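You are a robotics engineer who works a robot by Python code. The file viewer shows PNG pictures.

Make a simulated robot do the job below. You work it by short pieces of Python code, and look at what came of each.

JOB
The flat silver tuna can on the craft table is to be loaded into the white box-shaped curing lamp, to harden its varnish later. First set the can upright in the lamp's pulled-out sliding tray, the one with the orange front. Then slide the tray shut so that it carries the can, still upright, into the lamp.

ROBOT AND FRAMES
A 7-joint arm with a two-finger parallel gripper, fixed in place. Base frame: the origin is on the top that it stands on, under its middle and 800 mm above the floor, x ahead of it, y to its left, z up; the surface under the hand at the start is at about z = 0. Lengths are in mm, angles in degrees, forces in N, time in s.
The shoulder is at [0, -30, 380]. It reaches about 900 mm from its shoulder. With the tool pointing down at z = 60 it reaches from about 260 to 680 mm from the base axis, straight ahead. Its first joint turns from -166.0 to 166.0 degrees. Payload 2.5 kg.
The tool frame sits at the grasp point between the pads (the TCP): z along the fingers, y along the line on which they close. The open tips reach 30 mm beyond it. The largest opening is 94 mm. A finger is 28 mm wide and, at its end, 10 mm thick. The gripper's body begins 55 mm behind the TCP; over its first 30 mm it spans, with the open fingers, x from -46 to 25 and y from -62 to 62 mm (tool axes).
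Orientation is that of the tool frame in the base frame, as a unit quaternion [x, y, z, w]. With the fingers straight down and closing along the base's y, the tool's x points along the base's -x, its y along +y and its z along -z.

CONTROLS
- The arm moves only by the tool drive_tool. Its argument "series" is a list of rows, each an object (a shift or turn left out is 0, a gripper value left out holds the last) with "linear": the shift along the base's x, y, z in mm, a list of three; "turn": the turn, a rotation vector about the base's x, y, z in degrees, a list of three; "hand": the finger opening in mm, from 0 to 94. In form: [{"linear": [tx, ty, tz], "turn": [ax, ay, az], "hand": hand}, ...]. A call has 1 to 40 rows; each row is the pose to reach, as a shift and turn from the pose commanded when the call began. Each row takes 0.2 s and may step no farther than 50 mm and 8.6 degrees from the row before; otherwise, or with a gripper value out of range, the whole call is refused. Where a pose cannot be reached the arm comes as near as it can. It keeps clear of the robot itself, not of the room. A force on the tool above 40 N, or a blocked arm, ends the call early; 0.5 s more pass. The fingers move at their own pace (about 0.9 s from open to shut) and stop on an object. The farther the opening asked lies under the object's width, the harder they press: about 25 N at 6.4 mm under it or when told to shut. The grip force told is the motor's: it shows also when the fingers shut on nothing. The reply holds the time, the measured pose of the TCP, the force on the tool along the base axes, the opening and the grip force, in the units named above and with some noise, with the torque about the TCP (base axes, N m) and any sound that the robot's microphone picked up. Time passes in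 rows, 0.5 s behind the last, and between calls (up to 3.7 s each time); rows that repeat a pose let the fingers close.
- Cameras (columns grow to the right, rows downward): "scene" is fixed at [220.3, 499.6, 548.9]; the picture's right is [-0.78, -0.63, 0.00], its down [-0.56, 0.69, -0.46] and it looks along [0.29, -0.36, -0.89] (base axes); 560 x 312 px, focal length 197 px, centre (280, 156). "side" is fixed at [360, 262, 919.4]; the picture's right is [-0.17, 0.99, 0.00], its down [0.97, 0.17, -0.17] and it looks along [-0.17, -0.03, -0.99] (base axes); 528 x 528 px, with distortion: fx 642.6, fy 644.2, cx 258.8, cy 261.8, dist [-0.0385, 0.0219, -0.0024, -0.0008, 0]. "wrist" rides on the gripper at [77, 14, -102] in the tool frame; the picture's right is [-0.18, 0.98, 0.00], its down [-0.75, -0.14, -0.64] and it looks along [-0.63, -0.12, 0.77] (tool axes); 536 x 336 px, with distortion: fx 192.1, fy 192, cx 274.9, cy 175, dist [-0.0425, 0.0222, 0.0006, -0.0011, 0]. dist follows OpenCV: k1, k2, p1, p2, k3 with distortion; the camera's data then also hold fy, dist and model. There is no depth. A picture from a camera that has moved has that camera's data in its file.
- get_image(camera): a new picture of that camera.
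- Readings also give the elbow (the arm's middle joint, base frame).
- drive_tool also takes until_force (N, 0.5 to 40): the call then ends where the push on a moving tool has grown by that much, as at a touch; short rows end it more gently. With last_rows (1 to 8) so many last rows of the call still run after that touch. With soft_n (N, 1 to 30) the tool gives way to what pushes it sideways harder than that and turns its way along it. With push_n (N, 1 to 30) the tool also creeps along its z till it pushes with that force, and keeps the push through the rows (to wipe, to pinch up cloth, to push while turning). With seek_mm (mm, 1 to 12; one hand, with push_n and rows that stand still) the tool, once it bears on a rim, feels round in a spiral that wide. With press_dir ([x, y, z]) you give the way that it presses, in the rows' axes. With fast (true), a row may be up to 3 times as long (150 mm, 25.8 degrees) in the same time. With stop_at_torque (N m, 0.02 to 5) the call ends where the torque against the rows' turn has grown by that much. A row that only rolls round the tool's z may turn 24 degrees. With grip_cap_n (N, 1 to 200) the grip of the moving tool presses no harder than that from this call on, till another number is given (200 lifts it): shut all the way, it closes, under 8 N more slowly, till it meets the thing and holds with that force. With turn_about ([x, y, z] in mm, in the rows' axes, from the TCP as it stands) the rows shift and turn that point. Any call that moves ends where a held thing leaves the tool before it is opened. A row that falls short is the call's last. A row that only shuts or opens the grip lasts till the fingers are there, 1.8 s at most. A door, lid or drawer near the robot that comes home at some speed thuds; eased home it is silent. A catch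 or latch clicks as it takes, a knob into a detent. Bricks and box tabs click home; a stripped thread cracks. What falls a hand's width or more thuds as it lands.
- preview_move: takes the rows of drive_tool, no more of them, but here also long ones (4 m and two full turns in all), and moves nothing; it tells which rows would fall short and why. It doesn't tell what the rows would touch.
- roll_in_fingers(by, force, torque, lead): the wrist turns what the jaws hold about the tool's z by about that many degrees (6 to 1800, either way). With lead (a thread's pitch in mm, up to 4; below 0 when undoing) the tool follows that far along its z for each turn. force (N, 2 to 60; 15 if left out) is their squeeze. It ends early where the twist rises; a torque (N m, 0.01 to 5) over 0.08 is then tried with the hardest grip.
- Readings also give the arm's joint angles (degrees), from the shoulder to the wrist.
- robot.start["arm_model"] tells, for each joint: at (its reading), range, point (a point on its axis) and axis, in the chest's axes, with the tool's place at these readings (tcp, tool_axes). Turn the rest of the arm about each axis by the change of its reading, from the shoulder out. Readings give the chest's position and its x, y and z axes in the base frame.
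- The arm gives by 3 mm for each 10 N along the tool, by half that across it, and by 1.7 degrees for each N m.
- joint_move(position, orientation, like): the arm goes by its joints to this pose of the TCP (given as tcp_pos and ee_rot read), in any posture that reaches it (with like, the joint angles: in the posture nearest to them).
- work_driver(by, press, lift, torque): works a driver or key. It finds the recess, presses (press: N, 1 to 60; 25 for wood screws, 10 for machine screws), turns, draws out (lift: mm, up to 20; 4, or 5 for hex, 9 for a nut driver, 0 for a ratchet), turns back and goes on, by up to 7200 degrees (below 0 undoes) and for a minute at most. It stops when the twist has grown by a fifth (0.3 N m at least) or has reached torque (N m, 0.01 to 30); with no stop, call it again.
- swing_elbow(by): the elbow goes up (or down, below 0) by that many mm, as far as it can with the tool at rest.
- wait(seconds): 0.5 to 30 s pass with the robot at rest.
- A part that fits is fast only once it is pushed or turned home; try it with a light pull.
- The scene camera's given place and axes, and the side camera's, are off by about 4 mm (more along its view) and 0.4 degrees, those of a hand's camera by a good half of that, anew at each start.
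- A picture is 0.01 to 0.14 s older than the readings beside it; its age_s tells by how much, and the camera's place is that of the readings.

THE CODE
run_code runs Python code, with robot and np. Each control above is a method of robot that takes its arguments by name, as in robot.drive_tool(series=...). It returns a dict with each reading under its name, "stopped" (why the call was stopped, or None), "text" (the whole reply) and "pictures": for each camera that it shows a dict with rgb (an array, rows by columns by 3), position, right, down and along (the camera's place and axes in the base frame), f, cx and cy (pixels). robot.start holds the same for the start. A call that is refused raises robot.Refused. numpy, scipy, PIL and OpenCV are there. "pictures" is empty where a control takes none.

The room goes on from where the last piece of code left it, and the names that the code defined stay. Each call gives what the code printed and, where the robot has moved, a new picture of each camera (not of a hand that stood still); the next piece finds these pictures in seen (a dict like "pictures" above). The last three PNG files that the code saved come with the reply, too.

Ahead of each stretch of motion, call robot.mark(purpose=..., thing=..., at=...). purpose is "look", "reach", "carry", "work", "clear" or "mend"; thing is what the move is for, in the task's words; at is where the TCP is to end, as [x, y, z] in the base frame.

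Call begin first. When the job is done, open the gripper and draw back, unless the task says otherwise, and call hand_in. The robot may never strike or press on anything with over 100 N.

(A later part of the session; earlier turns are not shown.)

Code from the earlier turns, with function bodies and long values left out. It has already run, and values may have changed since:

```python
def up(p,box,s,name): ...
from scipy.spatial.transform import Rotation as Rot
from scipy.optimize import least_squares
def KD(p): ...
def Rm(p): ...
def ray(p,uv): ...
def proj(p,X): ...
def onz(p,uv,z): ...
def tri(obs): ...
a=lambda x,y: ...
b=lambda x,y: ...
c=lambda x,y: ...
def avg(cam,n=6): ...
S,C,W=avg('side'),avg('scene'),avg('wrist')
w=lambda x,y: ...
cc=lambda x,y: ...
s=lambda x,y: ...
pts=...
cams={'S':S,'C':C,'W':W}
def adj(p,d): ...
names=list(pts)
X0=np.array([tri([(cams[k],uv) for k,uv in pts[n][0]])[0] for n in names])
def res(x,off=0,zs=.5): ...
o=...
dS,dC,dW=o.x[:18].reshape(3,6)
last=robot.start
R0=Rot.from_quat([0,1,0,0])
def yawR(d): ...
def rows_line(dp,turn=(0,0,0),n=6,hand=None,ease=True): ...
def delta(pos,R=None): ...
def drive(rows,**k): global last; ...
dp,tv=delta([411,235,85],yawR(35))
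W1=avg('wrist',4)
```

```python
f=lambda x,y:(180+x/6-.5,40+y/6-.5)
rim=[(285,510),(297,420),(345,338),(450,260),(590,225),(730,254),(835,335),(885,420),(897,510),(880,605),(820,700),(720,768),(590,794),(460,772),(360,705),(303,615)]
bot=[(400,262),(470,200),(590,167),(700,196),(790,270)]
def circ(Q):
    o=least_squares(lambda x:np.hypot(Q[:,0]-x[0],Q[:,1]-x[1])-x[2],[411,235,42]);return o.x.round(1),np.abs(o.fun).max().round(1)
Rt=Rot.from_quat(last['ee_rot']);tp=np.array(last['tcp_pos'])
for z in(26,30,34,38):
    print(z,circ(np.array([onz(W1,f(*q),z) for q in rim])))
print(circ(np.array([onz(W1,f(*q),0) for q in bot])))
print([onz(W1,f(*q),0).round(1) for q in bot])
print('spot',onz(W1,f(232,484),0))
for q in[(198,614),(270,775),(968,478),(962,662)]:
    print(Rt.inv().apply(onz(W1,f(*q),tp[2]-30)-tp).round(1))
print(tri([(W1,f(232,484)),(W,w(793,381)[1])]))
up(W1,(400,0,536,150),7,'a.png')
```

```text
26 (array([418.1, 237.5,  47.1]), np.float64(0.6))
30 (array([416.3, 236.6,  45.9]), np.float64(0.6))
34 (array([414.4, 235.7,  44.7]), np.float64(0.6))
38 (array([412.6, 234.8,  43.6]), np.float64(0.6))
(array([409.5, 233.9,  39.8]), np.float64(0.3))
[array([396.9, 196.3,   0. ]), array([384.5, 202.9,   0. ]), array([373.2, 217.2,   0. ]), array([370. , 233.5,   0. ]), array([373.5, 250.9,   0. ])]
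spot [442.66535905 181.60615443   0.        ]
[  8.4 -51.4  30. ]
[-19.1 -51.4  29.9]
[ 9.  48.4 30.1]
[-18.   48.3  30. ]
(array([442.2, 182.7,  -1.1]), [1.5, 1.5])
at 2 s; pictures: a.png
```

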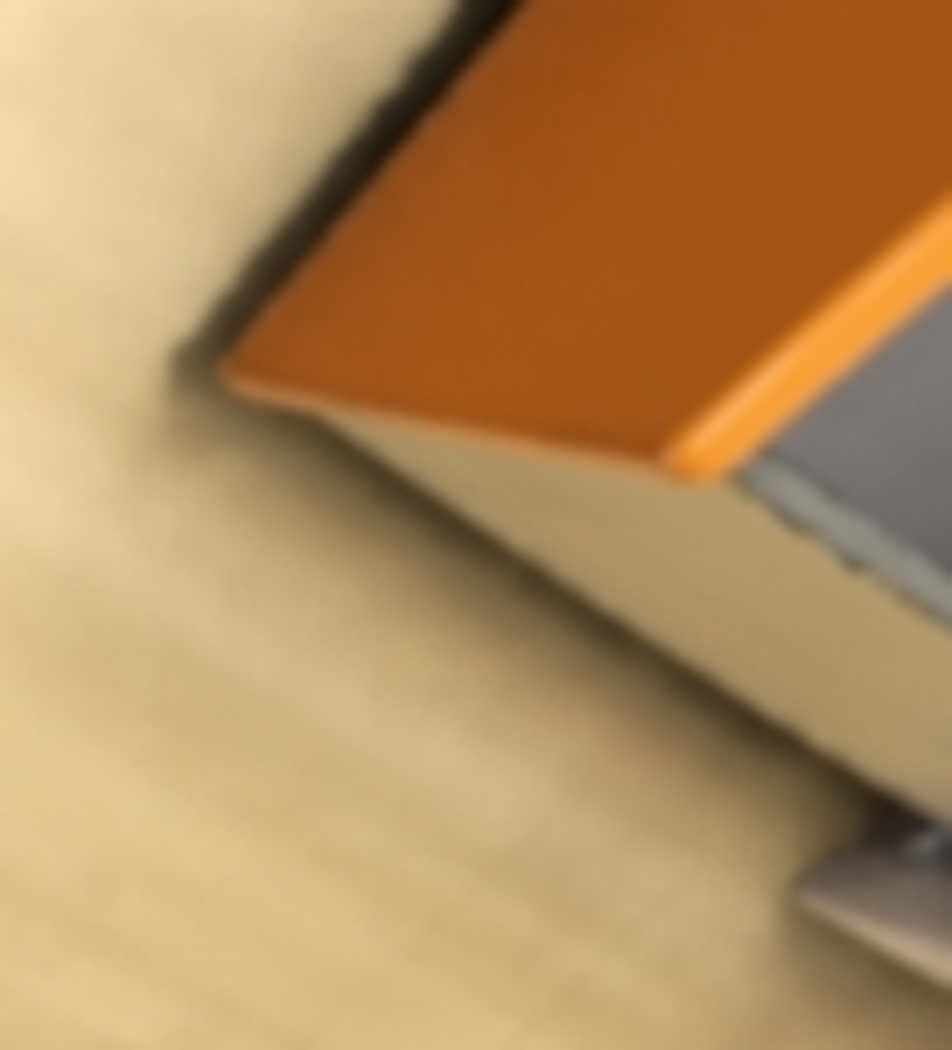

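```python
robot.mark(purpose='reach',thing='tuna can',at=[411,235,36])
dp,tv=delta([411.3,234.8,36])
drive(rows_line(dp,n=5),until_force=8)
if not last['stopped']:
    drive([{'hand':74}])
```

```text
time_s: 4.2
tcp_pos: [410.8, 235.5, 37.8]
ee_rot: [-0.299, 0.954, 0.001, -0.001]
wrist_force: [-0.5, 0.9, 0.1]
ft_torque: [0.03, 0.02, -0.01]
width: 93.8
grasp_force: 0.0
joint angles: [-29.0, 60.2, 5.1, 98.4, -11.7, 22.0, 7.6]
elbow: [291.5, 136.7, 527.0]
joints allow a turn about the tool's z of: [230.0, -220.0]
chest position: [-0.5, -0.6, 380.7]
chest axes: [[1.0, 0.0, 0.0], [0.0, 1.0, 0.0], [0.0, 0.0, 1.0]]
time_s: 5.0
tcp_pos: [410.8, 235.6, 37.9]
ee_rot: [-0.299, 0.954, 0.001, -0.001]
wrist_force: [-1.4, 0.0, -0.4]
mean force: [0.09, 0.34, 0.57]
ft_torque: [0.0, 0.01, 0.0]
width: 86.6
grasp_force: 24.6
joint angles: [-29.0, 60.2, 5.1, 98.4, -11.7, 22.0, 7.6]
elbow: [291.5, 136.7, 527.0]
joints allow a turn about the tool's z of: [230.0, -220.0]
chest position: [-0.5, -0.6, 380.7]
chest axes: [[1.0, 0.0, 0.0], [0.0, 1.0, 0.0], [0.0, 0.0, 1.0]]
at 5 s; pictures: scene, wrist, side
```

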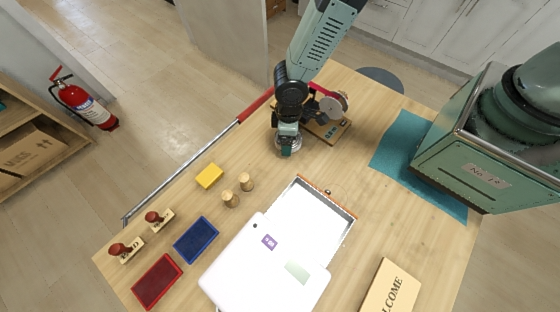

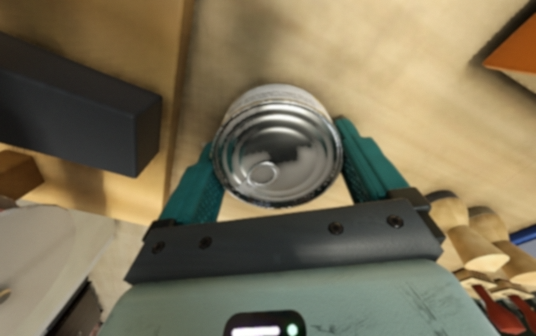

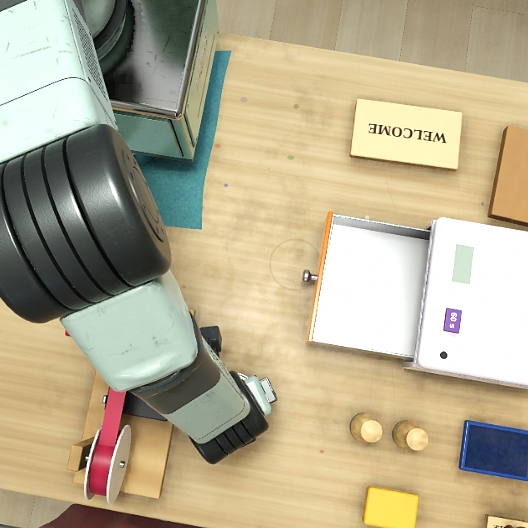

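```python
Sa,Ca=adj(S,dS),adj(C,dC)
for n,q,z in[('front near in',(490,104),60),('front far in',(428,482),60),('near wall at lamp',(779,152),60),('far wall at lamp',(730,530),60),('lamp top near',(803,117),97),('lamp top far',(745,553),97),('knob face',(399,287),40),('knob root',(442,294),40),('lamp foot',(698,565),0)]:
    print(n,onz(Sa,a(*q)[1],z).round(1))
print(tri([(Sa,a(490,134)[1]),(Ca,b(843,659)[1])]))
g=lambda x,y:(400+x/7-.5,y/7-.5)
print(tri([(Sa,a(412,488)[1]),(W1,g(668,470)),(Ca,b(592,417)[1])]))
W2=avg('wrist',3)
up(W2,(180,60,380,220),6,'a.png')
```

```text
front near in [134.  329.1  60. ]
front far in [308.8 328.2  60. ]
near wall at lamp [133.4 463.3  60. ]
far wall at lamp [307.  463.8  60. ]
lamp top near [125.8 463.1  97. ]
lamp top far [317.9 462.8  97. ]
knob face [221.5 302.3  40. ]
knob root [221.3 322.4  40. ]
lamp foot [322. 465.   0.]
(array([138.6, 333.8,  25.4]), [0.7, 0.7])
(array([311.2, 322.7,  64.3]), [2.2, 1.4, 2.4])
at 5 s; pictures: a.png
```

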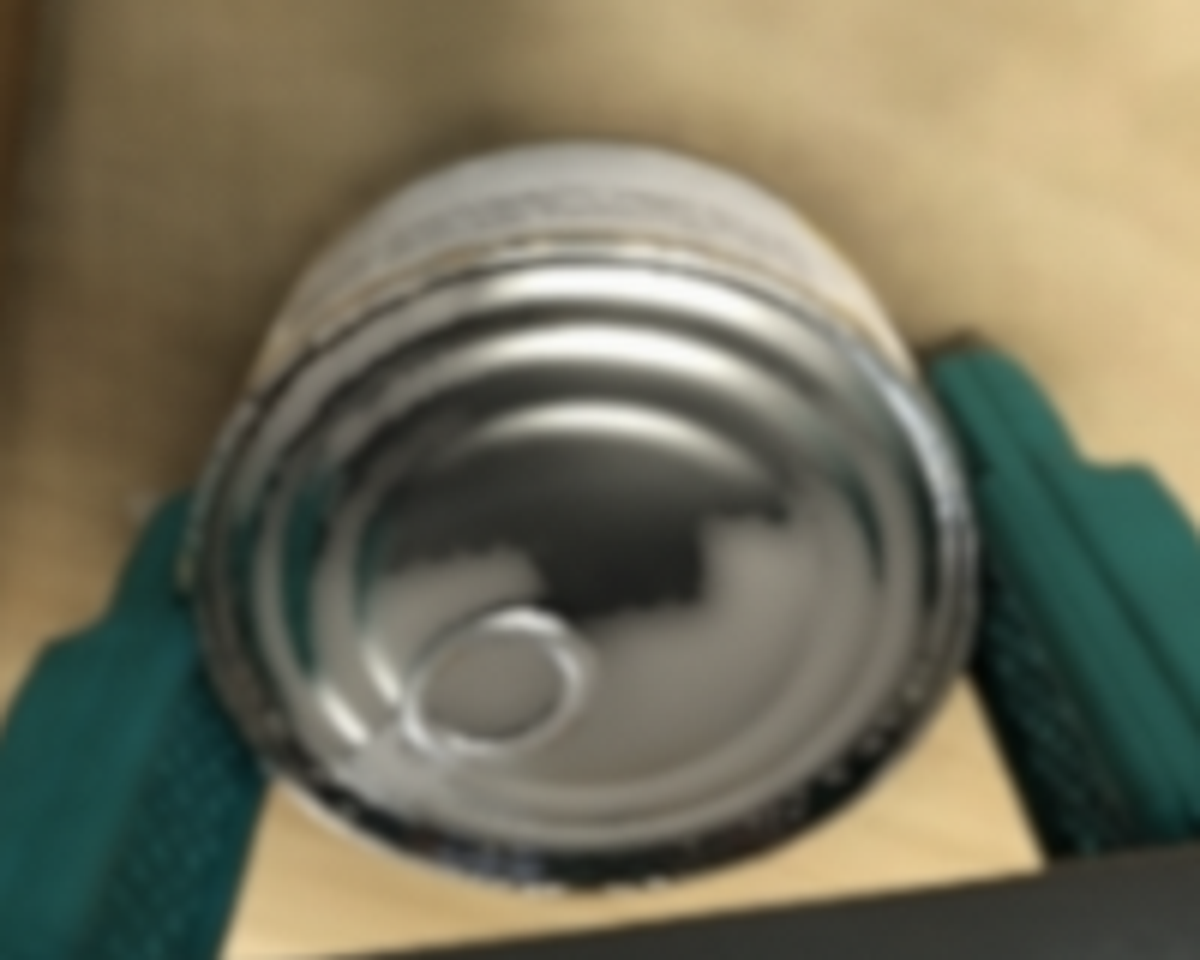

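```python
def bez(ctrl,tv,n,hand=None,t0=0,t1=1):
    ctrl=np.array(ctrl,float); ts=np.linspace(0,1,400)
    from math import comb
    m=len(ctrl)-1
    Pp=sum(comb(m,i)*((1-ts)**(m-i)*ts**i)[:,None]*ctrl[i] for i in range(m+1))
    L=np.r_[0,np.cumsum(np.linalg.norm(np.diff(Pp,axis=0),axis=1))]
    out=[]
    for i in range(1,n+1):
        t=i/n;t=.4*t+.6*(3*t*t-2*t**3)
        p=np.array([np.interp(t*L[-1],L,Pp[:,k]) for k in range(3)])
        u=np.clip((t-t0)/(t1-t0),0,1)
        r={'linear':(p-ctrl[0]).tolist(),'turn':(np.array(tv)*u).tolist()}
        if hand is not None: r['hand']=hand(p) if callable(hand) else hand
        out.append(r)
    return out
p0=np.array(last['tcp_pos'])
dp,tv=delta([221,393,118],yawR(90))
rows=bez([p0,[411,235,150],[340,290,150],[260,362,140],[221,393,118]],tv,13,t0=.12)
for r in rows: print((p0+r['linear']).round(),np.round(r['turn'],1))
print(robot.preview_move(series=rows)['text'])
robot.mark(purpose='carry',thing='tuna can',at=[221,393,55])
drive(rows)
W3=avg('wrist',3)
up(W3,(68,0,468,280),3,'a.png')
```

```text
[410. 236.  51.] [-0. -0.  0.]
[408. 237.  69.] [-0. -0.  0.]
[403. 242.  90.] [-0.  -0.   3.4]
[390. 252. 111.] [-0.  -0.   8.7]
[372. 267. 127.] [-0.  -0.  14.5]
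[349. 285. 136.] [-0.  -0.1 20.7]
[326. 305. 139.] [-0.  -0.1 27. ]
[302. 324. 139.] [-0.  -0.1 33.1]
[281. 343. 137.] [-0.  -0.1 39. ]
[261. 360. 133.] [-0.  -0.1 44.3]
[244. 374. 128.] [-0.  -0.1 48.9]
[230. 386. 123.] [-0.  -0.2 52.6]
[221. 393. 118.] [-0.  -0.2 55.2]
every row is in reach
time_s: 8.0
tcp_pos: [221.6, 392.6, 119.1]
ee_rot: [0.708, -0.706, 0.0, 0.0]
wrist_force: [0.6, 0.1, -1.8]
ft_torque: [-0.02, 0.02, 0.02]
width: 86.6
grasp_force: 25.4
joint angles: [-50.1, 49.5, 16.3, 104.9, -25.9, 29.2, -6.3]
elbow: [187.9, 209.1, 591.2]
joints allow a turn about the tool's z of: [250.0, -200.0]
chest position: [-0.5, -0.6, 380.7]
chest axes: [[1.0, 0.0, 0.0], [0.0, 1.0, 0.0], [0.0, 0.0, 1.0]]
at 8 s; pictures: scene, wrist, side, a.png
```

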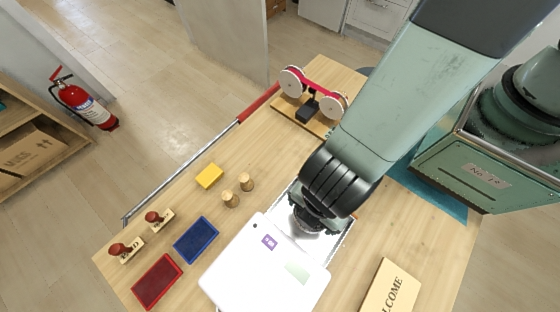

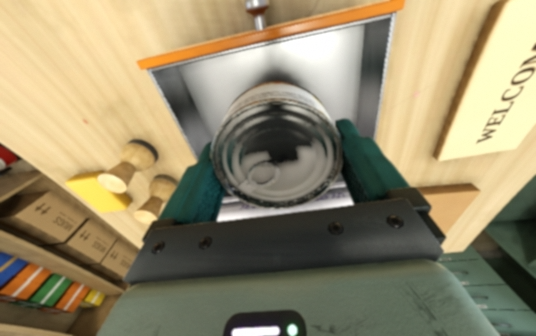

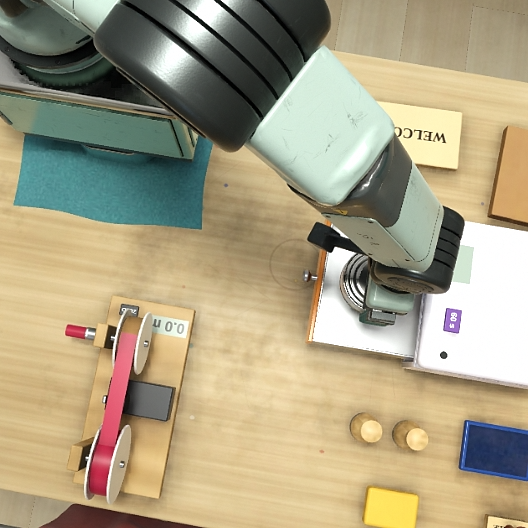

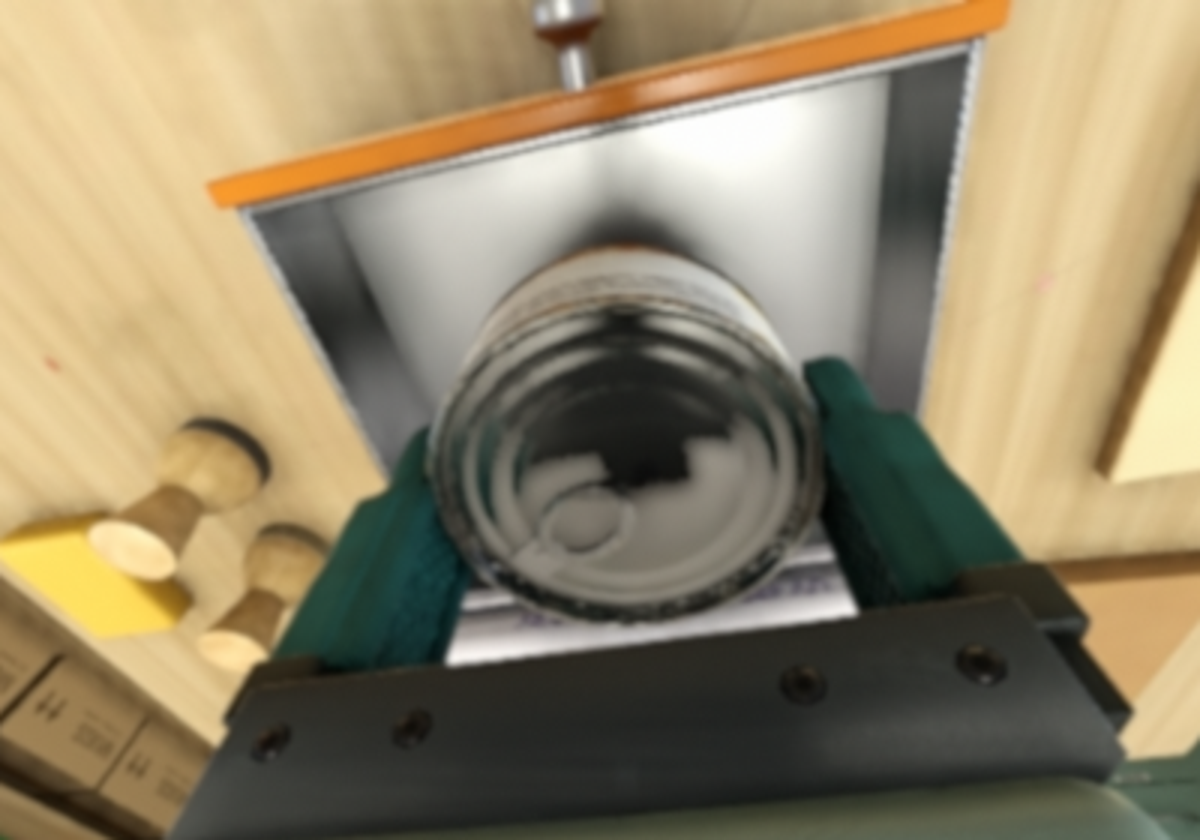

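```python
h=lambda x,y:(68+x/3-.5,y/3-.5)
print(tri([(W3,h(208,185)),(Sa,a(412,488)[1]),(Ca,b(592,417)[1])]))
print(tri([(W3,h(243,210)),(Sa,a(426,486)[1]),(Ca,b(585,430)[1])]))
print(tri([(W3,h(982,38)),(Sa,a(490,101)[1]),(Ca,b(879,648)[1])]))
for z in (55,60,65):print(z,[onz(W3,h(*q),z).round(1) for q in[(208,185),(243,210),(982,38),(388,478),(925,412)]])
for z in (5,10,20,25):print(z,[onz(W3,h(*q),z).round(1) for q in[(335,205),(890,75)]])
for z in (35,40,45):print(z,[onz(W3,h(*q),z).round(1) for q in[(566,15),(532,15),(602,10)]])
print([onz(W3,h(*q),95).round(1) for q in[(470,603),(830,560)]])
```

```text
(array([311.5, 321. ,  59.2]), [1.1, 1.2, 1.8])
(array([309.8, 327.7,  54.2]), [0.6, 0.6, 0.8])
(array([131.2, 327.9,  57.9]), [2.9, 1.4, 1.6])
55 [array([315.1, 320.4,  55. ]), array([309.8, 327.2,  55. ]), array([127.7, 325.8,  55. ]), array([309.3, 414. ,  55. ]), array([126.4, 420.9,  55. ])]
60 [array([311.9, 320.3,  60. ]), array([306.7, 326.8,  60. ]), array([130.1, 325.5,  60. ]), array([306.3, 411. ,  60. ]), array([128.8, 417.7,  60. ])]
65 [array([308.6, 320.1,  65. ]), array([303.6, 326.4,  65. ]), array([132.5, 325.1,  65. ]), array([303.2, 408. ,  65. ]), array([131.3, 414.5,  65. ])]
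5 [array([309.2, 335.6,   5. ]), array([129. , 333.2,   5. ])]
10 [array([306.8, 335.1,  10. ]), array([130.8, 332.7,  10. ])]
20 [array([302.1, 334.1,  20. ]), array([134.4, 331.9,  20. ])]
25 [array([299.8, 333.6,  25. ]), array([136.2, 331.4,  25. ])]
35 [array([219.2, 304.5,  35. ]), array([227.4, 303. ,  35. ]), array([210.4, 305.2,  35. ])]
40 [array([218.9, 304.8,  40. ]), array([226.8, 303.3,  40. ]), array([210.3, 305.4,  40. ])]
45 [array([218.6, 305. ,  45. ]), array([226.3, 303.6,  45. ]), array([210.2, 305.7,  45. ])]
[array([280.1, 440.6,  95. ]), array([167. , 442.3,  95. ])]
at 8 s; pictures: none, as the robot has not moved
```

```python
robot.mark(purpose='carry',thing='tuna can',at=[221,393,49])
dp,tv=delta([221,392.6,70])
drive(rows_line(dp,n=4))
if not last['stopped']:
    dp,tv=delta([221,392.6,38]); dp[:2]=0
    drive(rows_line(dp,n=11,ease=False),until_force=3)
```

```text
time_s: 9.2
tcp_pos: [220.1, 392.7, 69.3]
ee_rot: [0.708, -0.707, 0.0, 0.0]
wrist_force: [-0.4, 0.0, -1.2]
ft_torque: [-0.02, -0.03, 0.01]
width: 86.6
grasp_force: 24.9
joint angles: [-52.3, 55.8, 13.4, 103.1, -27.6, 24.3, -4.7]
elbow: [192.2, 230.4, 556.4]
joints allow a turn about the tool's z of: [250.0, -200.0]
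chest position: [-0.5, -0.6, 380.7]
chest axes: [[1.0, 0.0, 0.0], [0.0, 1.0, 0.0], [0.0, 0.0, 1.0]]
time_s: 11.3
tcp_pos: [219.1, 392.6, 52.1]
ee_rot: [0.708, -0.707, 0.0, 0.001]
wrist_force: [1.1, -0.3, 0.0]
ft_torque: [-0.03, 0.0, 0.01]
width: 86.6
grasp_force: 25.0
joint angles: [-53.0, 58.1, 12.5, 102.2, -28.0, 22.9, -4.3]
elbow: [192.1, 237.3, 541.7]
joints allow a turn about the tool's z of: [250.0, -200.0]
chest position: [-0.5, -0.6, 380.7]
chest axes: [[1.0, 0.0, 0.0], [0.0, 1.0, 0.0], [0.0, 0.0, 1.0]]
stopped in row 8: the force on the tool changed by as much as was asked; the commanded pose now lies on the row's line, as far along as the tool got
at 11 s; pictures: scene, wrist, side
```

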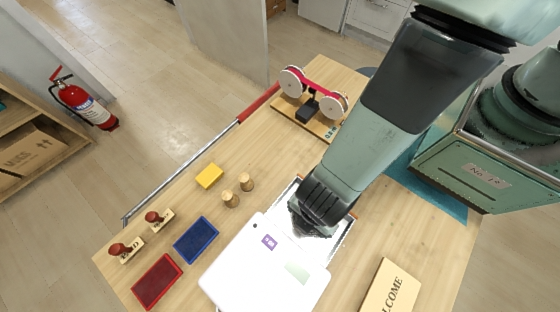

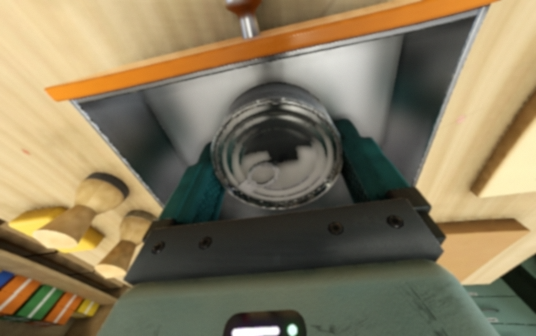

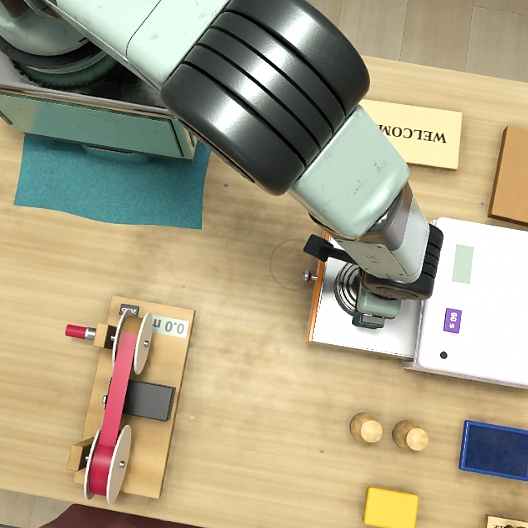

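```python
robot.mark(purpose='clear',thing='tuna can',at=[219,393,52])
drive([{'hand':94}])
p0=np.array(last['tcp_pos'])
Rp=Rot.from_euler('x',10,degrees=True)*yawR(90)
print(Rp.apply([0,0,1]))
dp,tv=delta([220,268,49],Rp)
rows=bez([p0,[p0[0],393,125],[p0[0],400,135],[220,262,150],[220,264,125],[220,268,49]],tv,14,t0=.35)
shut=False
for r in rows:
    p=p0+r['linear']
    shut=shut or p[2]>108
    r['hand']=0 if shut else 94
    print(p.round(),np.round(r['turn'],1),r['hand'])
print(robot.preview_move(series=rows)['text'])
```

```text
time_s: 11.9
tcp_pos: [219.1, 392.6, 52.1]
ee_rot: [0.708, -0.706, 0.0, 0.0]
wrist_force: [0.3, -0.8, 0.4]
mean force: [0.0, 0.01, -0.19]
ft_torque: [-0.01, 0.0, -0.02]
width: 94.0
grasp_force: 0.1
joint angles: [-53.0, 58.1, 12.5, 102.2, -28.0, 22.9, -4.3]
elbow: [192.1, 237.3, 541.7]
joints allow a turn about the tool's z of: [250.0, -200.0]
chest position: [-0.5, -0.6, 380.7]
chest axes: [[1.0, 0.0, 0.0], [0.0, 1.0, 0.0], [0.0, 0.0, 1.0]]
[ 1.38777878e-17  1.73648178e-01 -9.84807753e-01]
[219. 393.  61.] [ 0.  0. -0.] 94
[219. 393.  74.] [ 0.  0. -0.] 94
[219. 391.  90.] [ 0.  0. -0.] 94
[219. 385. 107.] [ 0.  0. -0.] 94
[219. 370. 121.] [ 0.  0. -0.] 0
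[219. 350. 129.] [ 0.9  0.  -0. ] 0
[220. 327. 131.] [ 2.3  0.  -0. ] 0
[220. 305. 129.] [ 3.7  0.  -0.1] 0
[220. 285. 121.] [ 5.1  0.  -0.1] 0
[220. 272. 105.] [ 6.4  0.  -0.1] 0
[220. 268.  87.] [ 7.6  0.  -0.1] 0
[220. 267.  71.] [ 8.6  0.  -0.1] 0
[220. 268.  58.] [ 9.4  0.  -0.2] 0
[220. 268.  49.] [10.   0.  -0.2] 0
every row is in reach
at 12 s; pictures: scene, wrist, side
```

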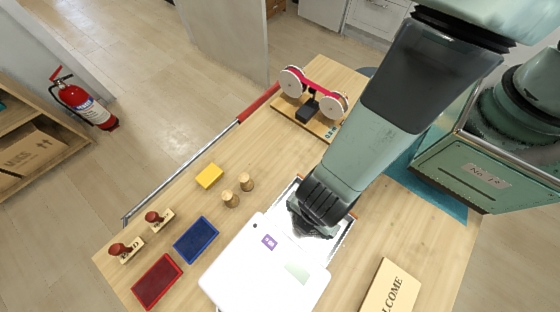

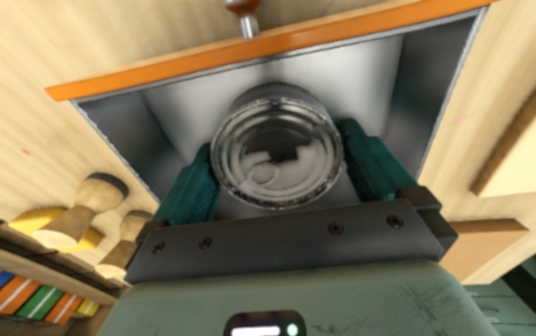

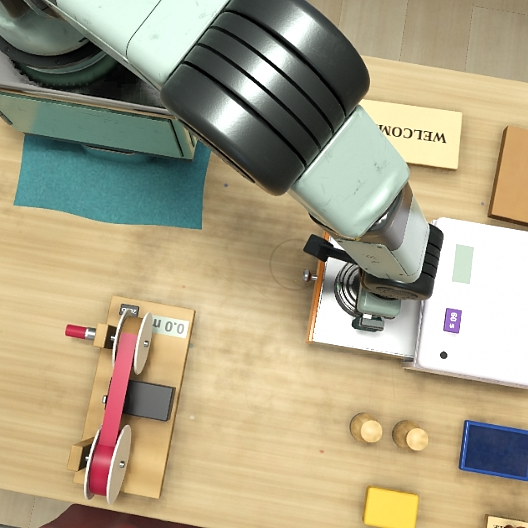

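```python
W4=seen['wrist']
robot.mark(purpose='reach',thing='sliding tray',at=[220,268,49])
drive(rows)
W5=avg('wrist',3);S5=avg('side',2);C5=avg('scene',3)
up(W5,(118,60,438,260),4,'a.png')
up(S5,(250,180,528,400),4,'b.png')
up(C5,(220,140,400,290),6,'c.png')
```

```text
time_s: 15.1
tcp_pos: [222.2, 267.5, 48.1]
ee_rot: [-0.704, 0.705, 0.062, 0.061]
wrist_force: [0.0, 0.0, 0.2]
ft_torque: [-0.03, 0.02, 0.0]
width: 0.4
grasp_force: 19.9
joint angles: [-48.4, 52.2, 1.5, 128.8, -31.4, -10.1, -9.4]
elbow: [205.7, 203.7, 575.3]
joints allow a turn about the tool's z of: [320.0, -230.0]
chest position: [-0.5, -0.6, 380.7]
chest axes: [[1.0, 0.0, 0.0], [0.0, 1.0, 0.0], [0.0, 0.0, 1.0]]
at 15 s; pictures: scene, wrist, side, a.png, b.png, c.png
```

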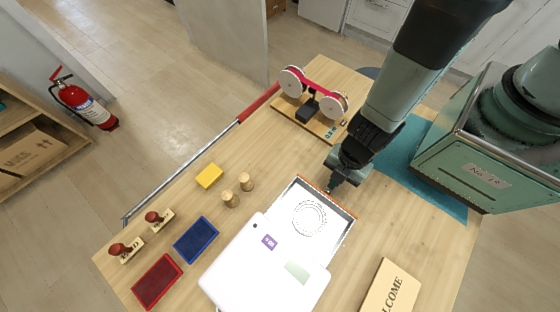

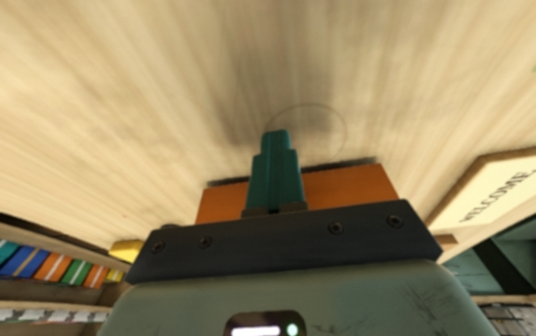

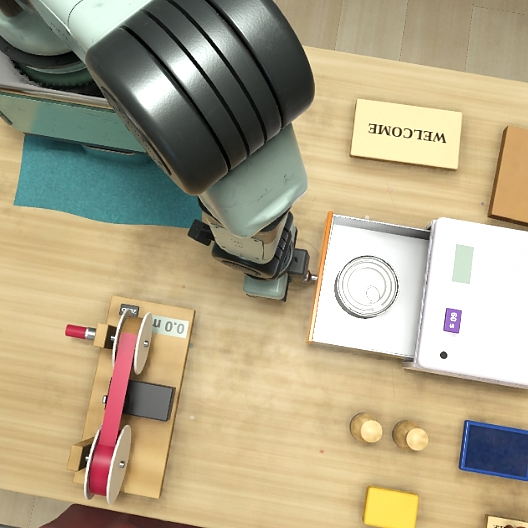

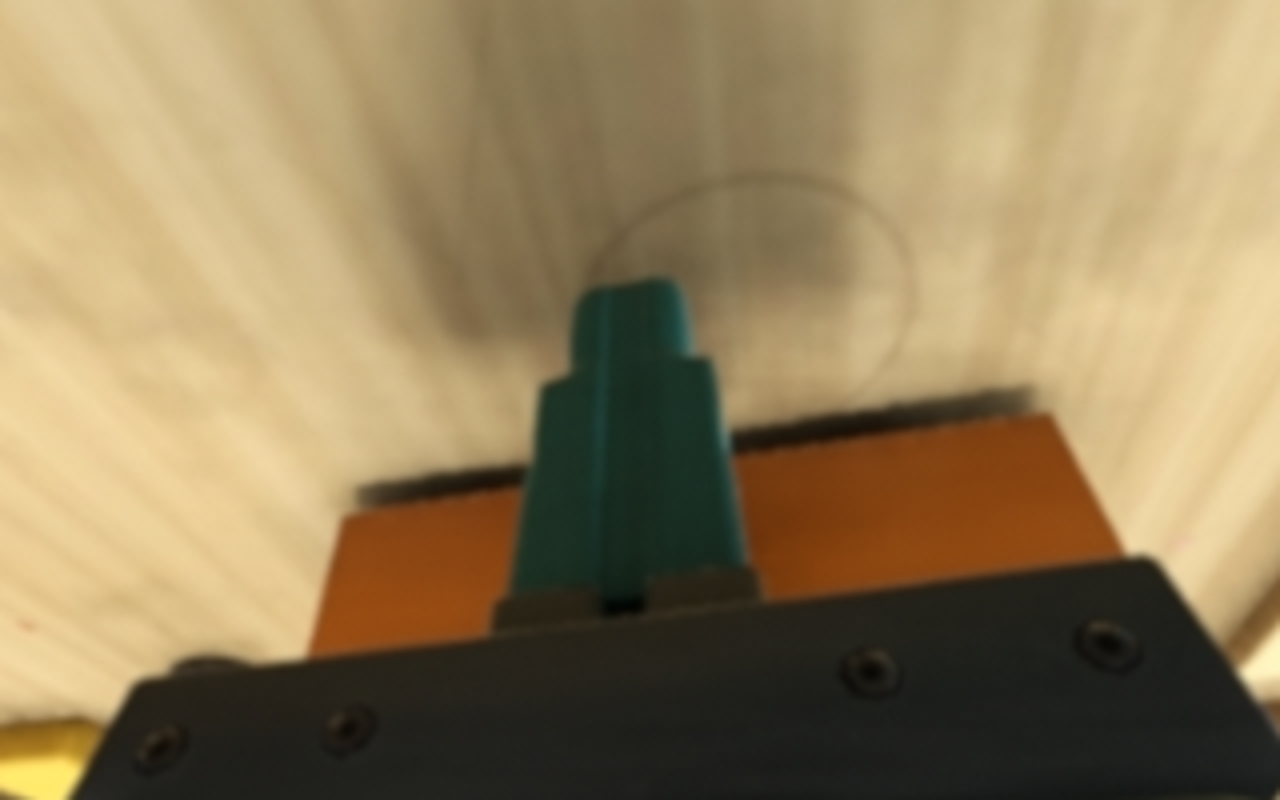

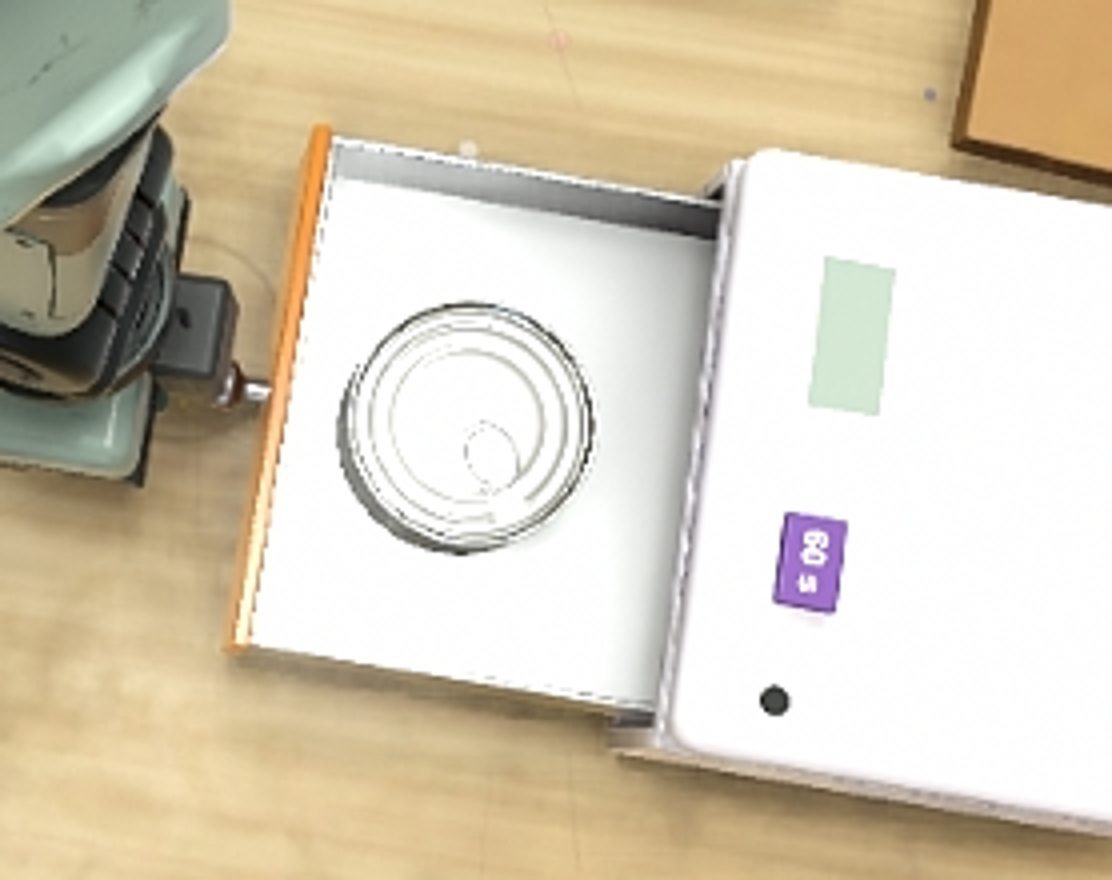

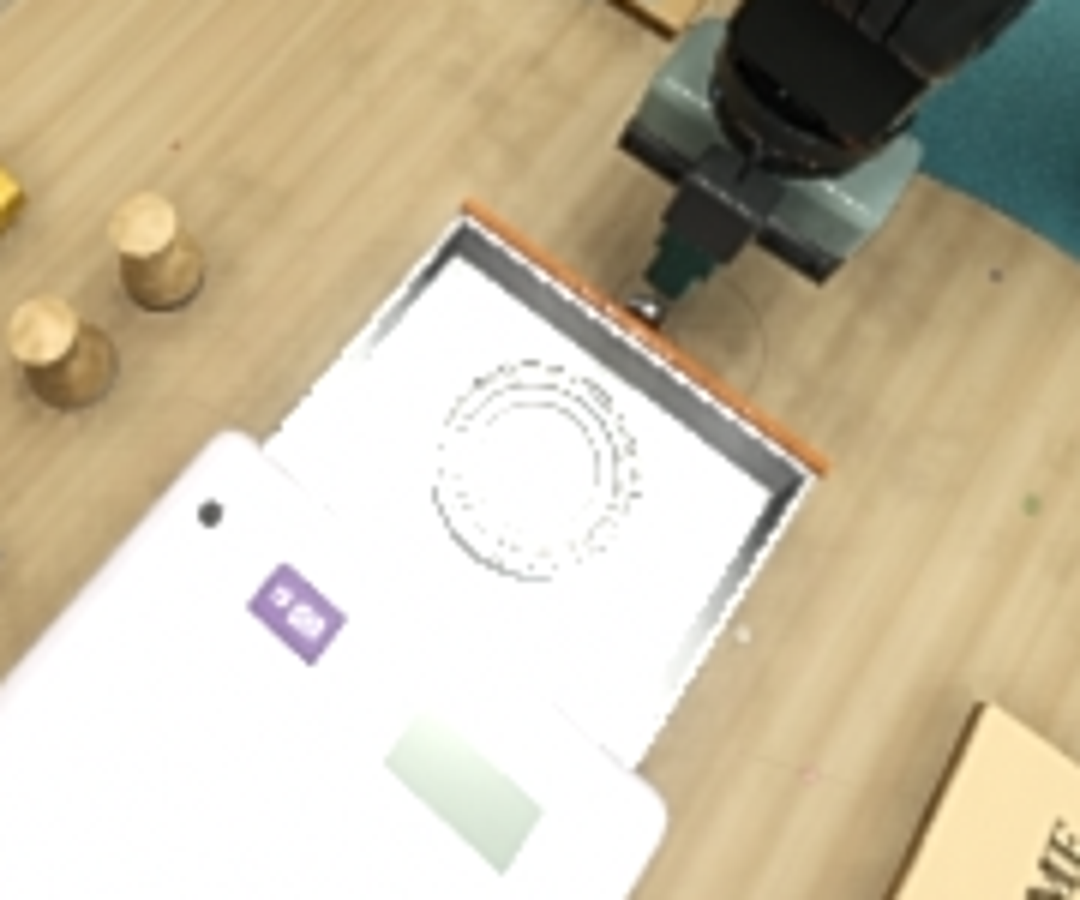

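```python
dp,tv=delta([220,405,48])
rows=rows_line(dp,n=28,ease=False)
print(robot.preview_move(series=rows)['text'])
robot.mark(purpose='work',thing='sliding tray',at=[220,423,48])
drive(rows,until_force=10)
up(avg('side',2),(300,180,528,400),4,'b.png')
up(avg('scene',2),(190,140,400,312),5,'c.png')
```

```text
every row is in reach
time_s: 21.1
tcp_pos: [219.0, 406.6, 48.3]
ee_rot: [-0.704, 0.705, 0.061, 0.062]
wrist_force: [-0.2, -1.3, -0.3]
ft_torque: [0.0, -0.02, 0.01]
width: 0.4
grasp_force: 19.5
joint angles: [-52.7, 57.4, 11.0, 106.5, -26.9, 9.0, -5.6]
elbow: [195.8, 233.2, 545.9]
joints allow a turn about the tool's z of: [270.0, -210.0]
chest position: [-0.5, -0.6, 380.7]
chest axes: [[1.0, 0.0, 0.0], [0.0, 1.0, 0.0], [0.0, 0.0, 1.0]]
at 21 s; pictures: scene, wrist, side, b.png, c.png
```

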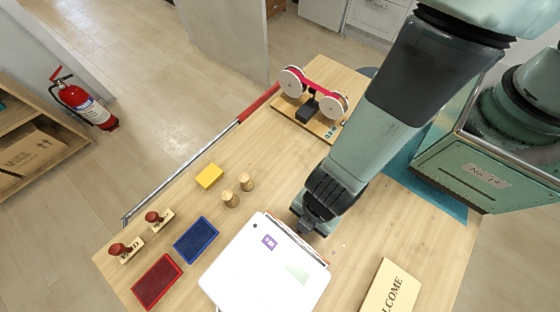

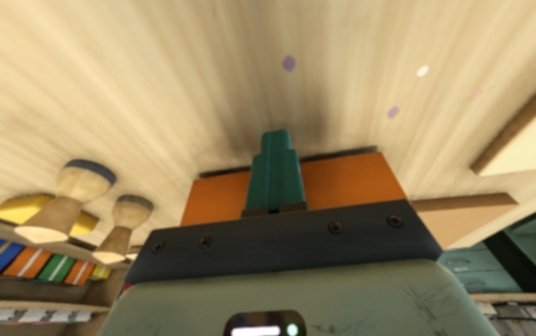

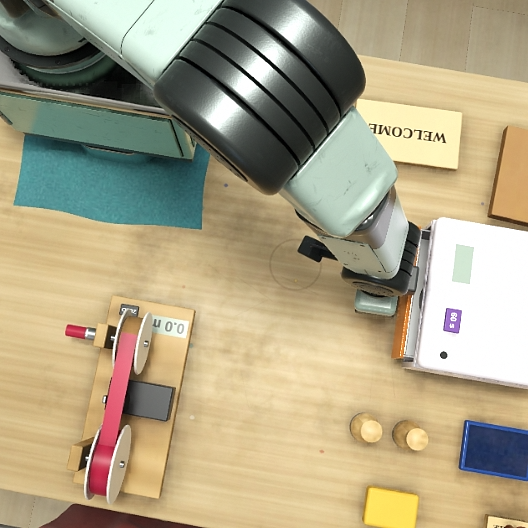

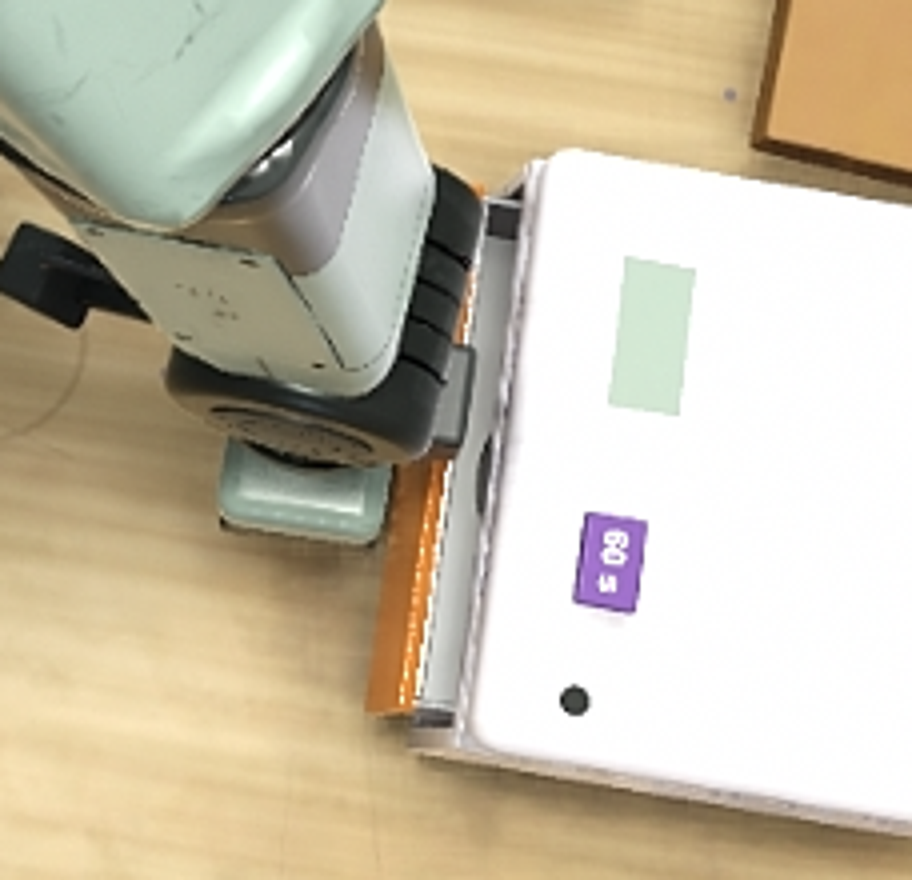

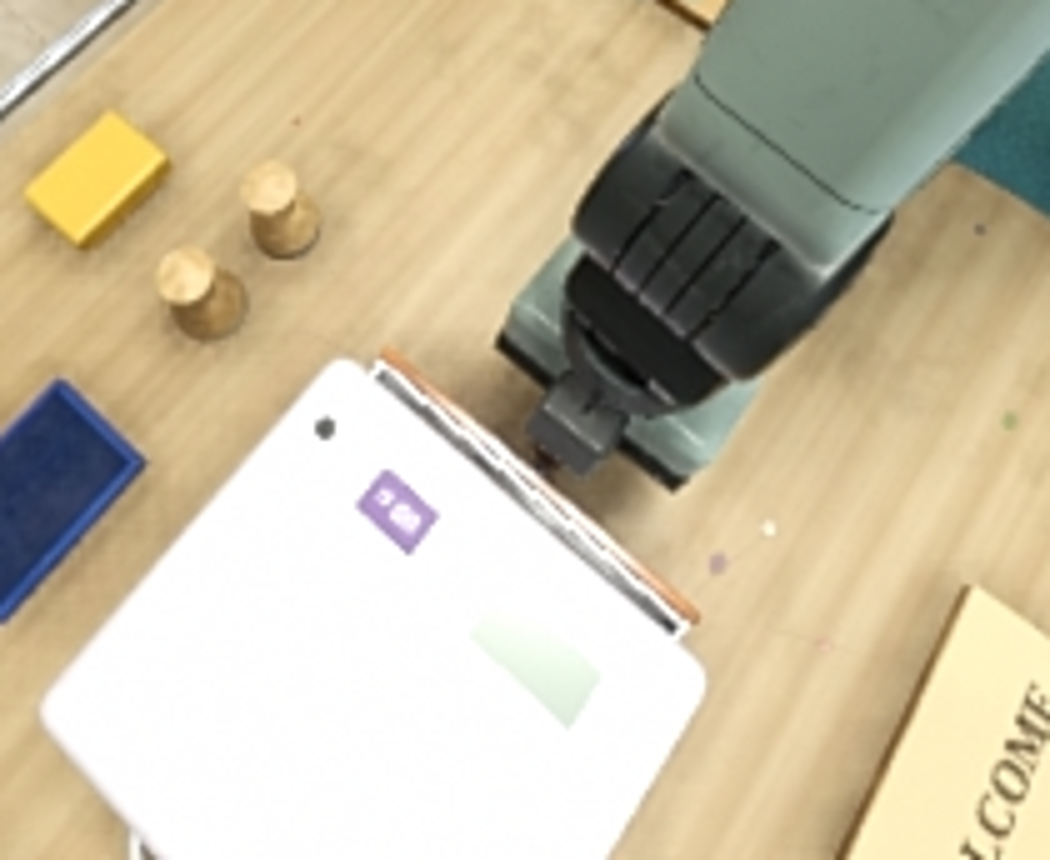

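```python
robot.mark(purpose='work',thing='sliding tray',at=[219,425,48])
drive(rows_line([0,28,0],n=14,ease=False),until_force=5)
up(avg('side',2),(300,180,528,400),4,'b.png')
up(avg('scene',2),(190,140,400,312),5,'c.png')
```

```text
time_s: 23.2
tcp_pos: [218.6, 417.0, 47.3]
ee_rot: [-0.704, 0.705, 0.061, 0.062]
wrist_force: [0.0, -0.3, -0.1]
ft_torque: [0.02, -0.01, -0.03]
width: 0.4
grasp_force: 19.4
joint angles: [-53.0, 58.2, 11.6, 104.3, -26.7, 10.5, -5.6]
elbow: [195.4, 238.5, 542.5]
joints allow a turn about the tool's z of: [260.0, -200.0]
chest position: [-0.5, -0.6, 380.7]
chest axes: [[1.0, 0.0, 0.0], [0.0, 1.0, 0.0], [0.0, 0.0, 1.0]]
heard: thud
stopped in row 8: the force on the tool changed by as much as was asked; the commanded pose now lies on the row's line, as far along as the tool got
at 23 s; pictures: scene, wrist, side, b.png, c.png
```

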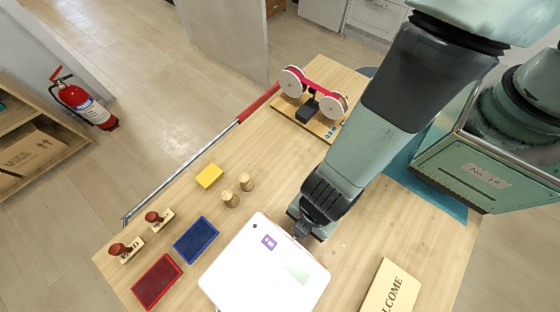

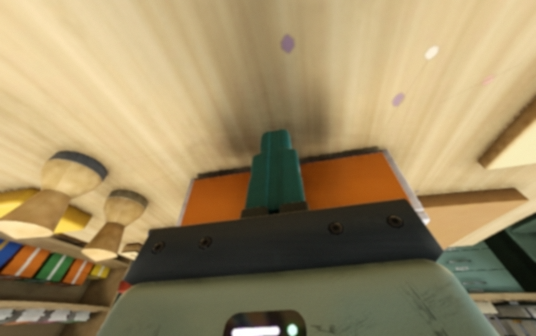

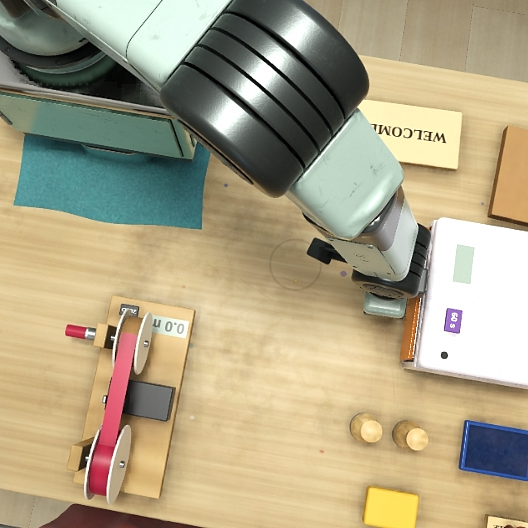

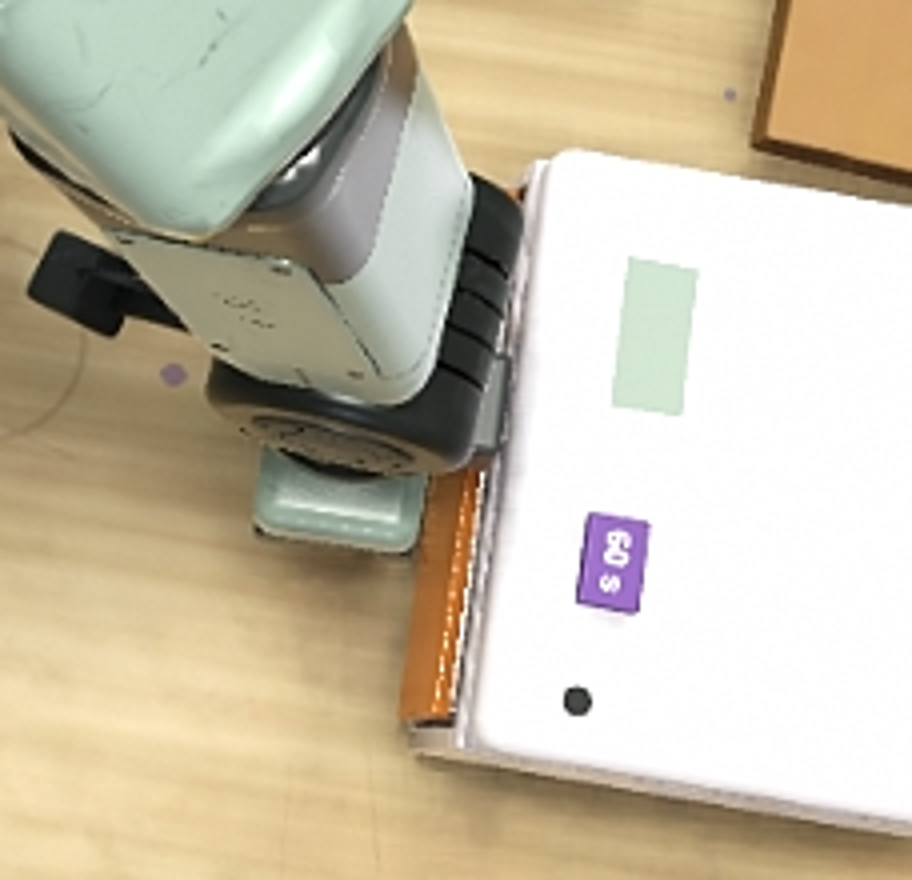

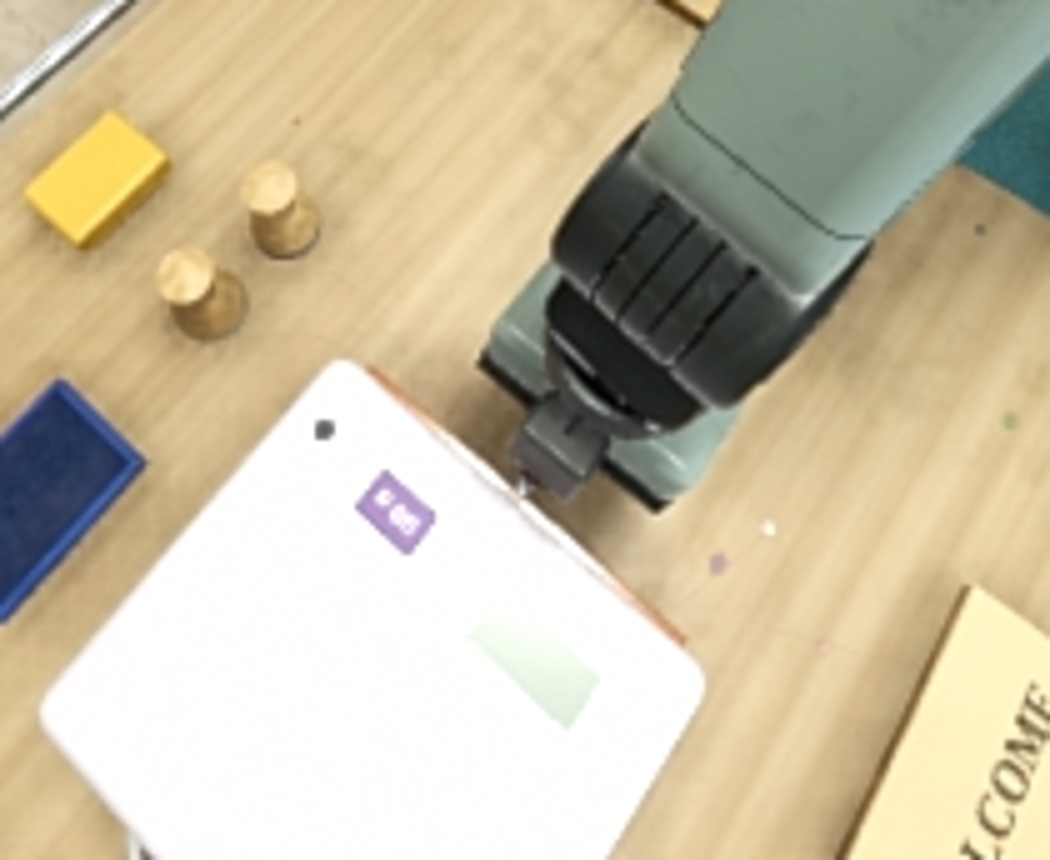

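```python
S6=avg('side',5);W6=avg('wrist',4)
up(S6,(385,320,445,380),16,'a.png')
up(W6,(160,120,450,240),5,'b.png')
k=lambda x,y:(300+x/4-.5,180+y/4-.5)
print(onz(Sa,k(447,719),60),onz(Sa,k(401,718),8),onz(Sa,k(411,750),0),onz(Sa,k(465,745),90))
```

```text
[311.40351819 462.27154733  60.        ] [310.75086973 458.19629934   8.        ] [320.84707459 464.97691159   0.        ] [320.35839228 462.15996408  90.        ]
at 23 s; pictures: a.png, b.png
```

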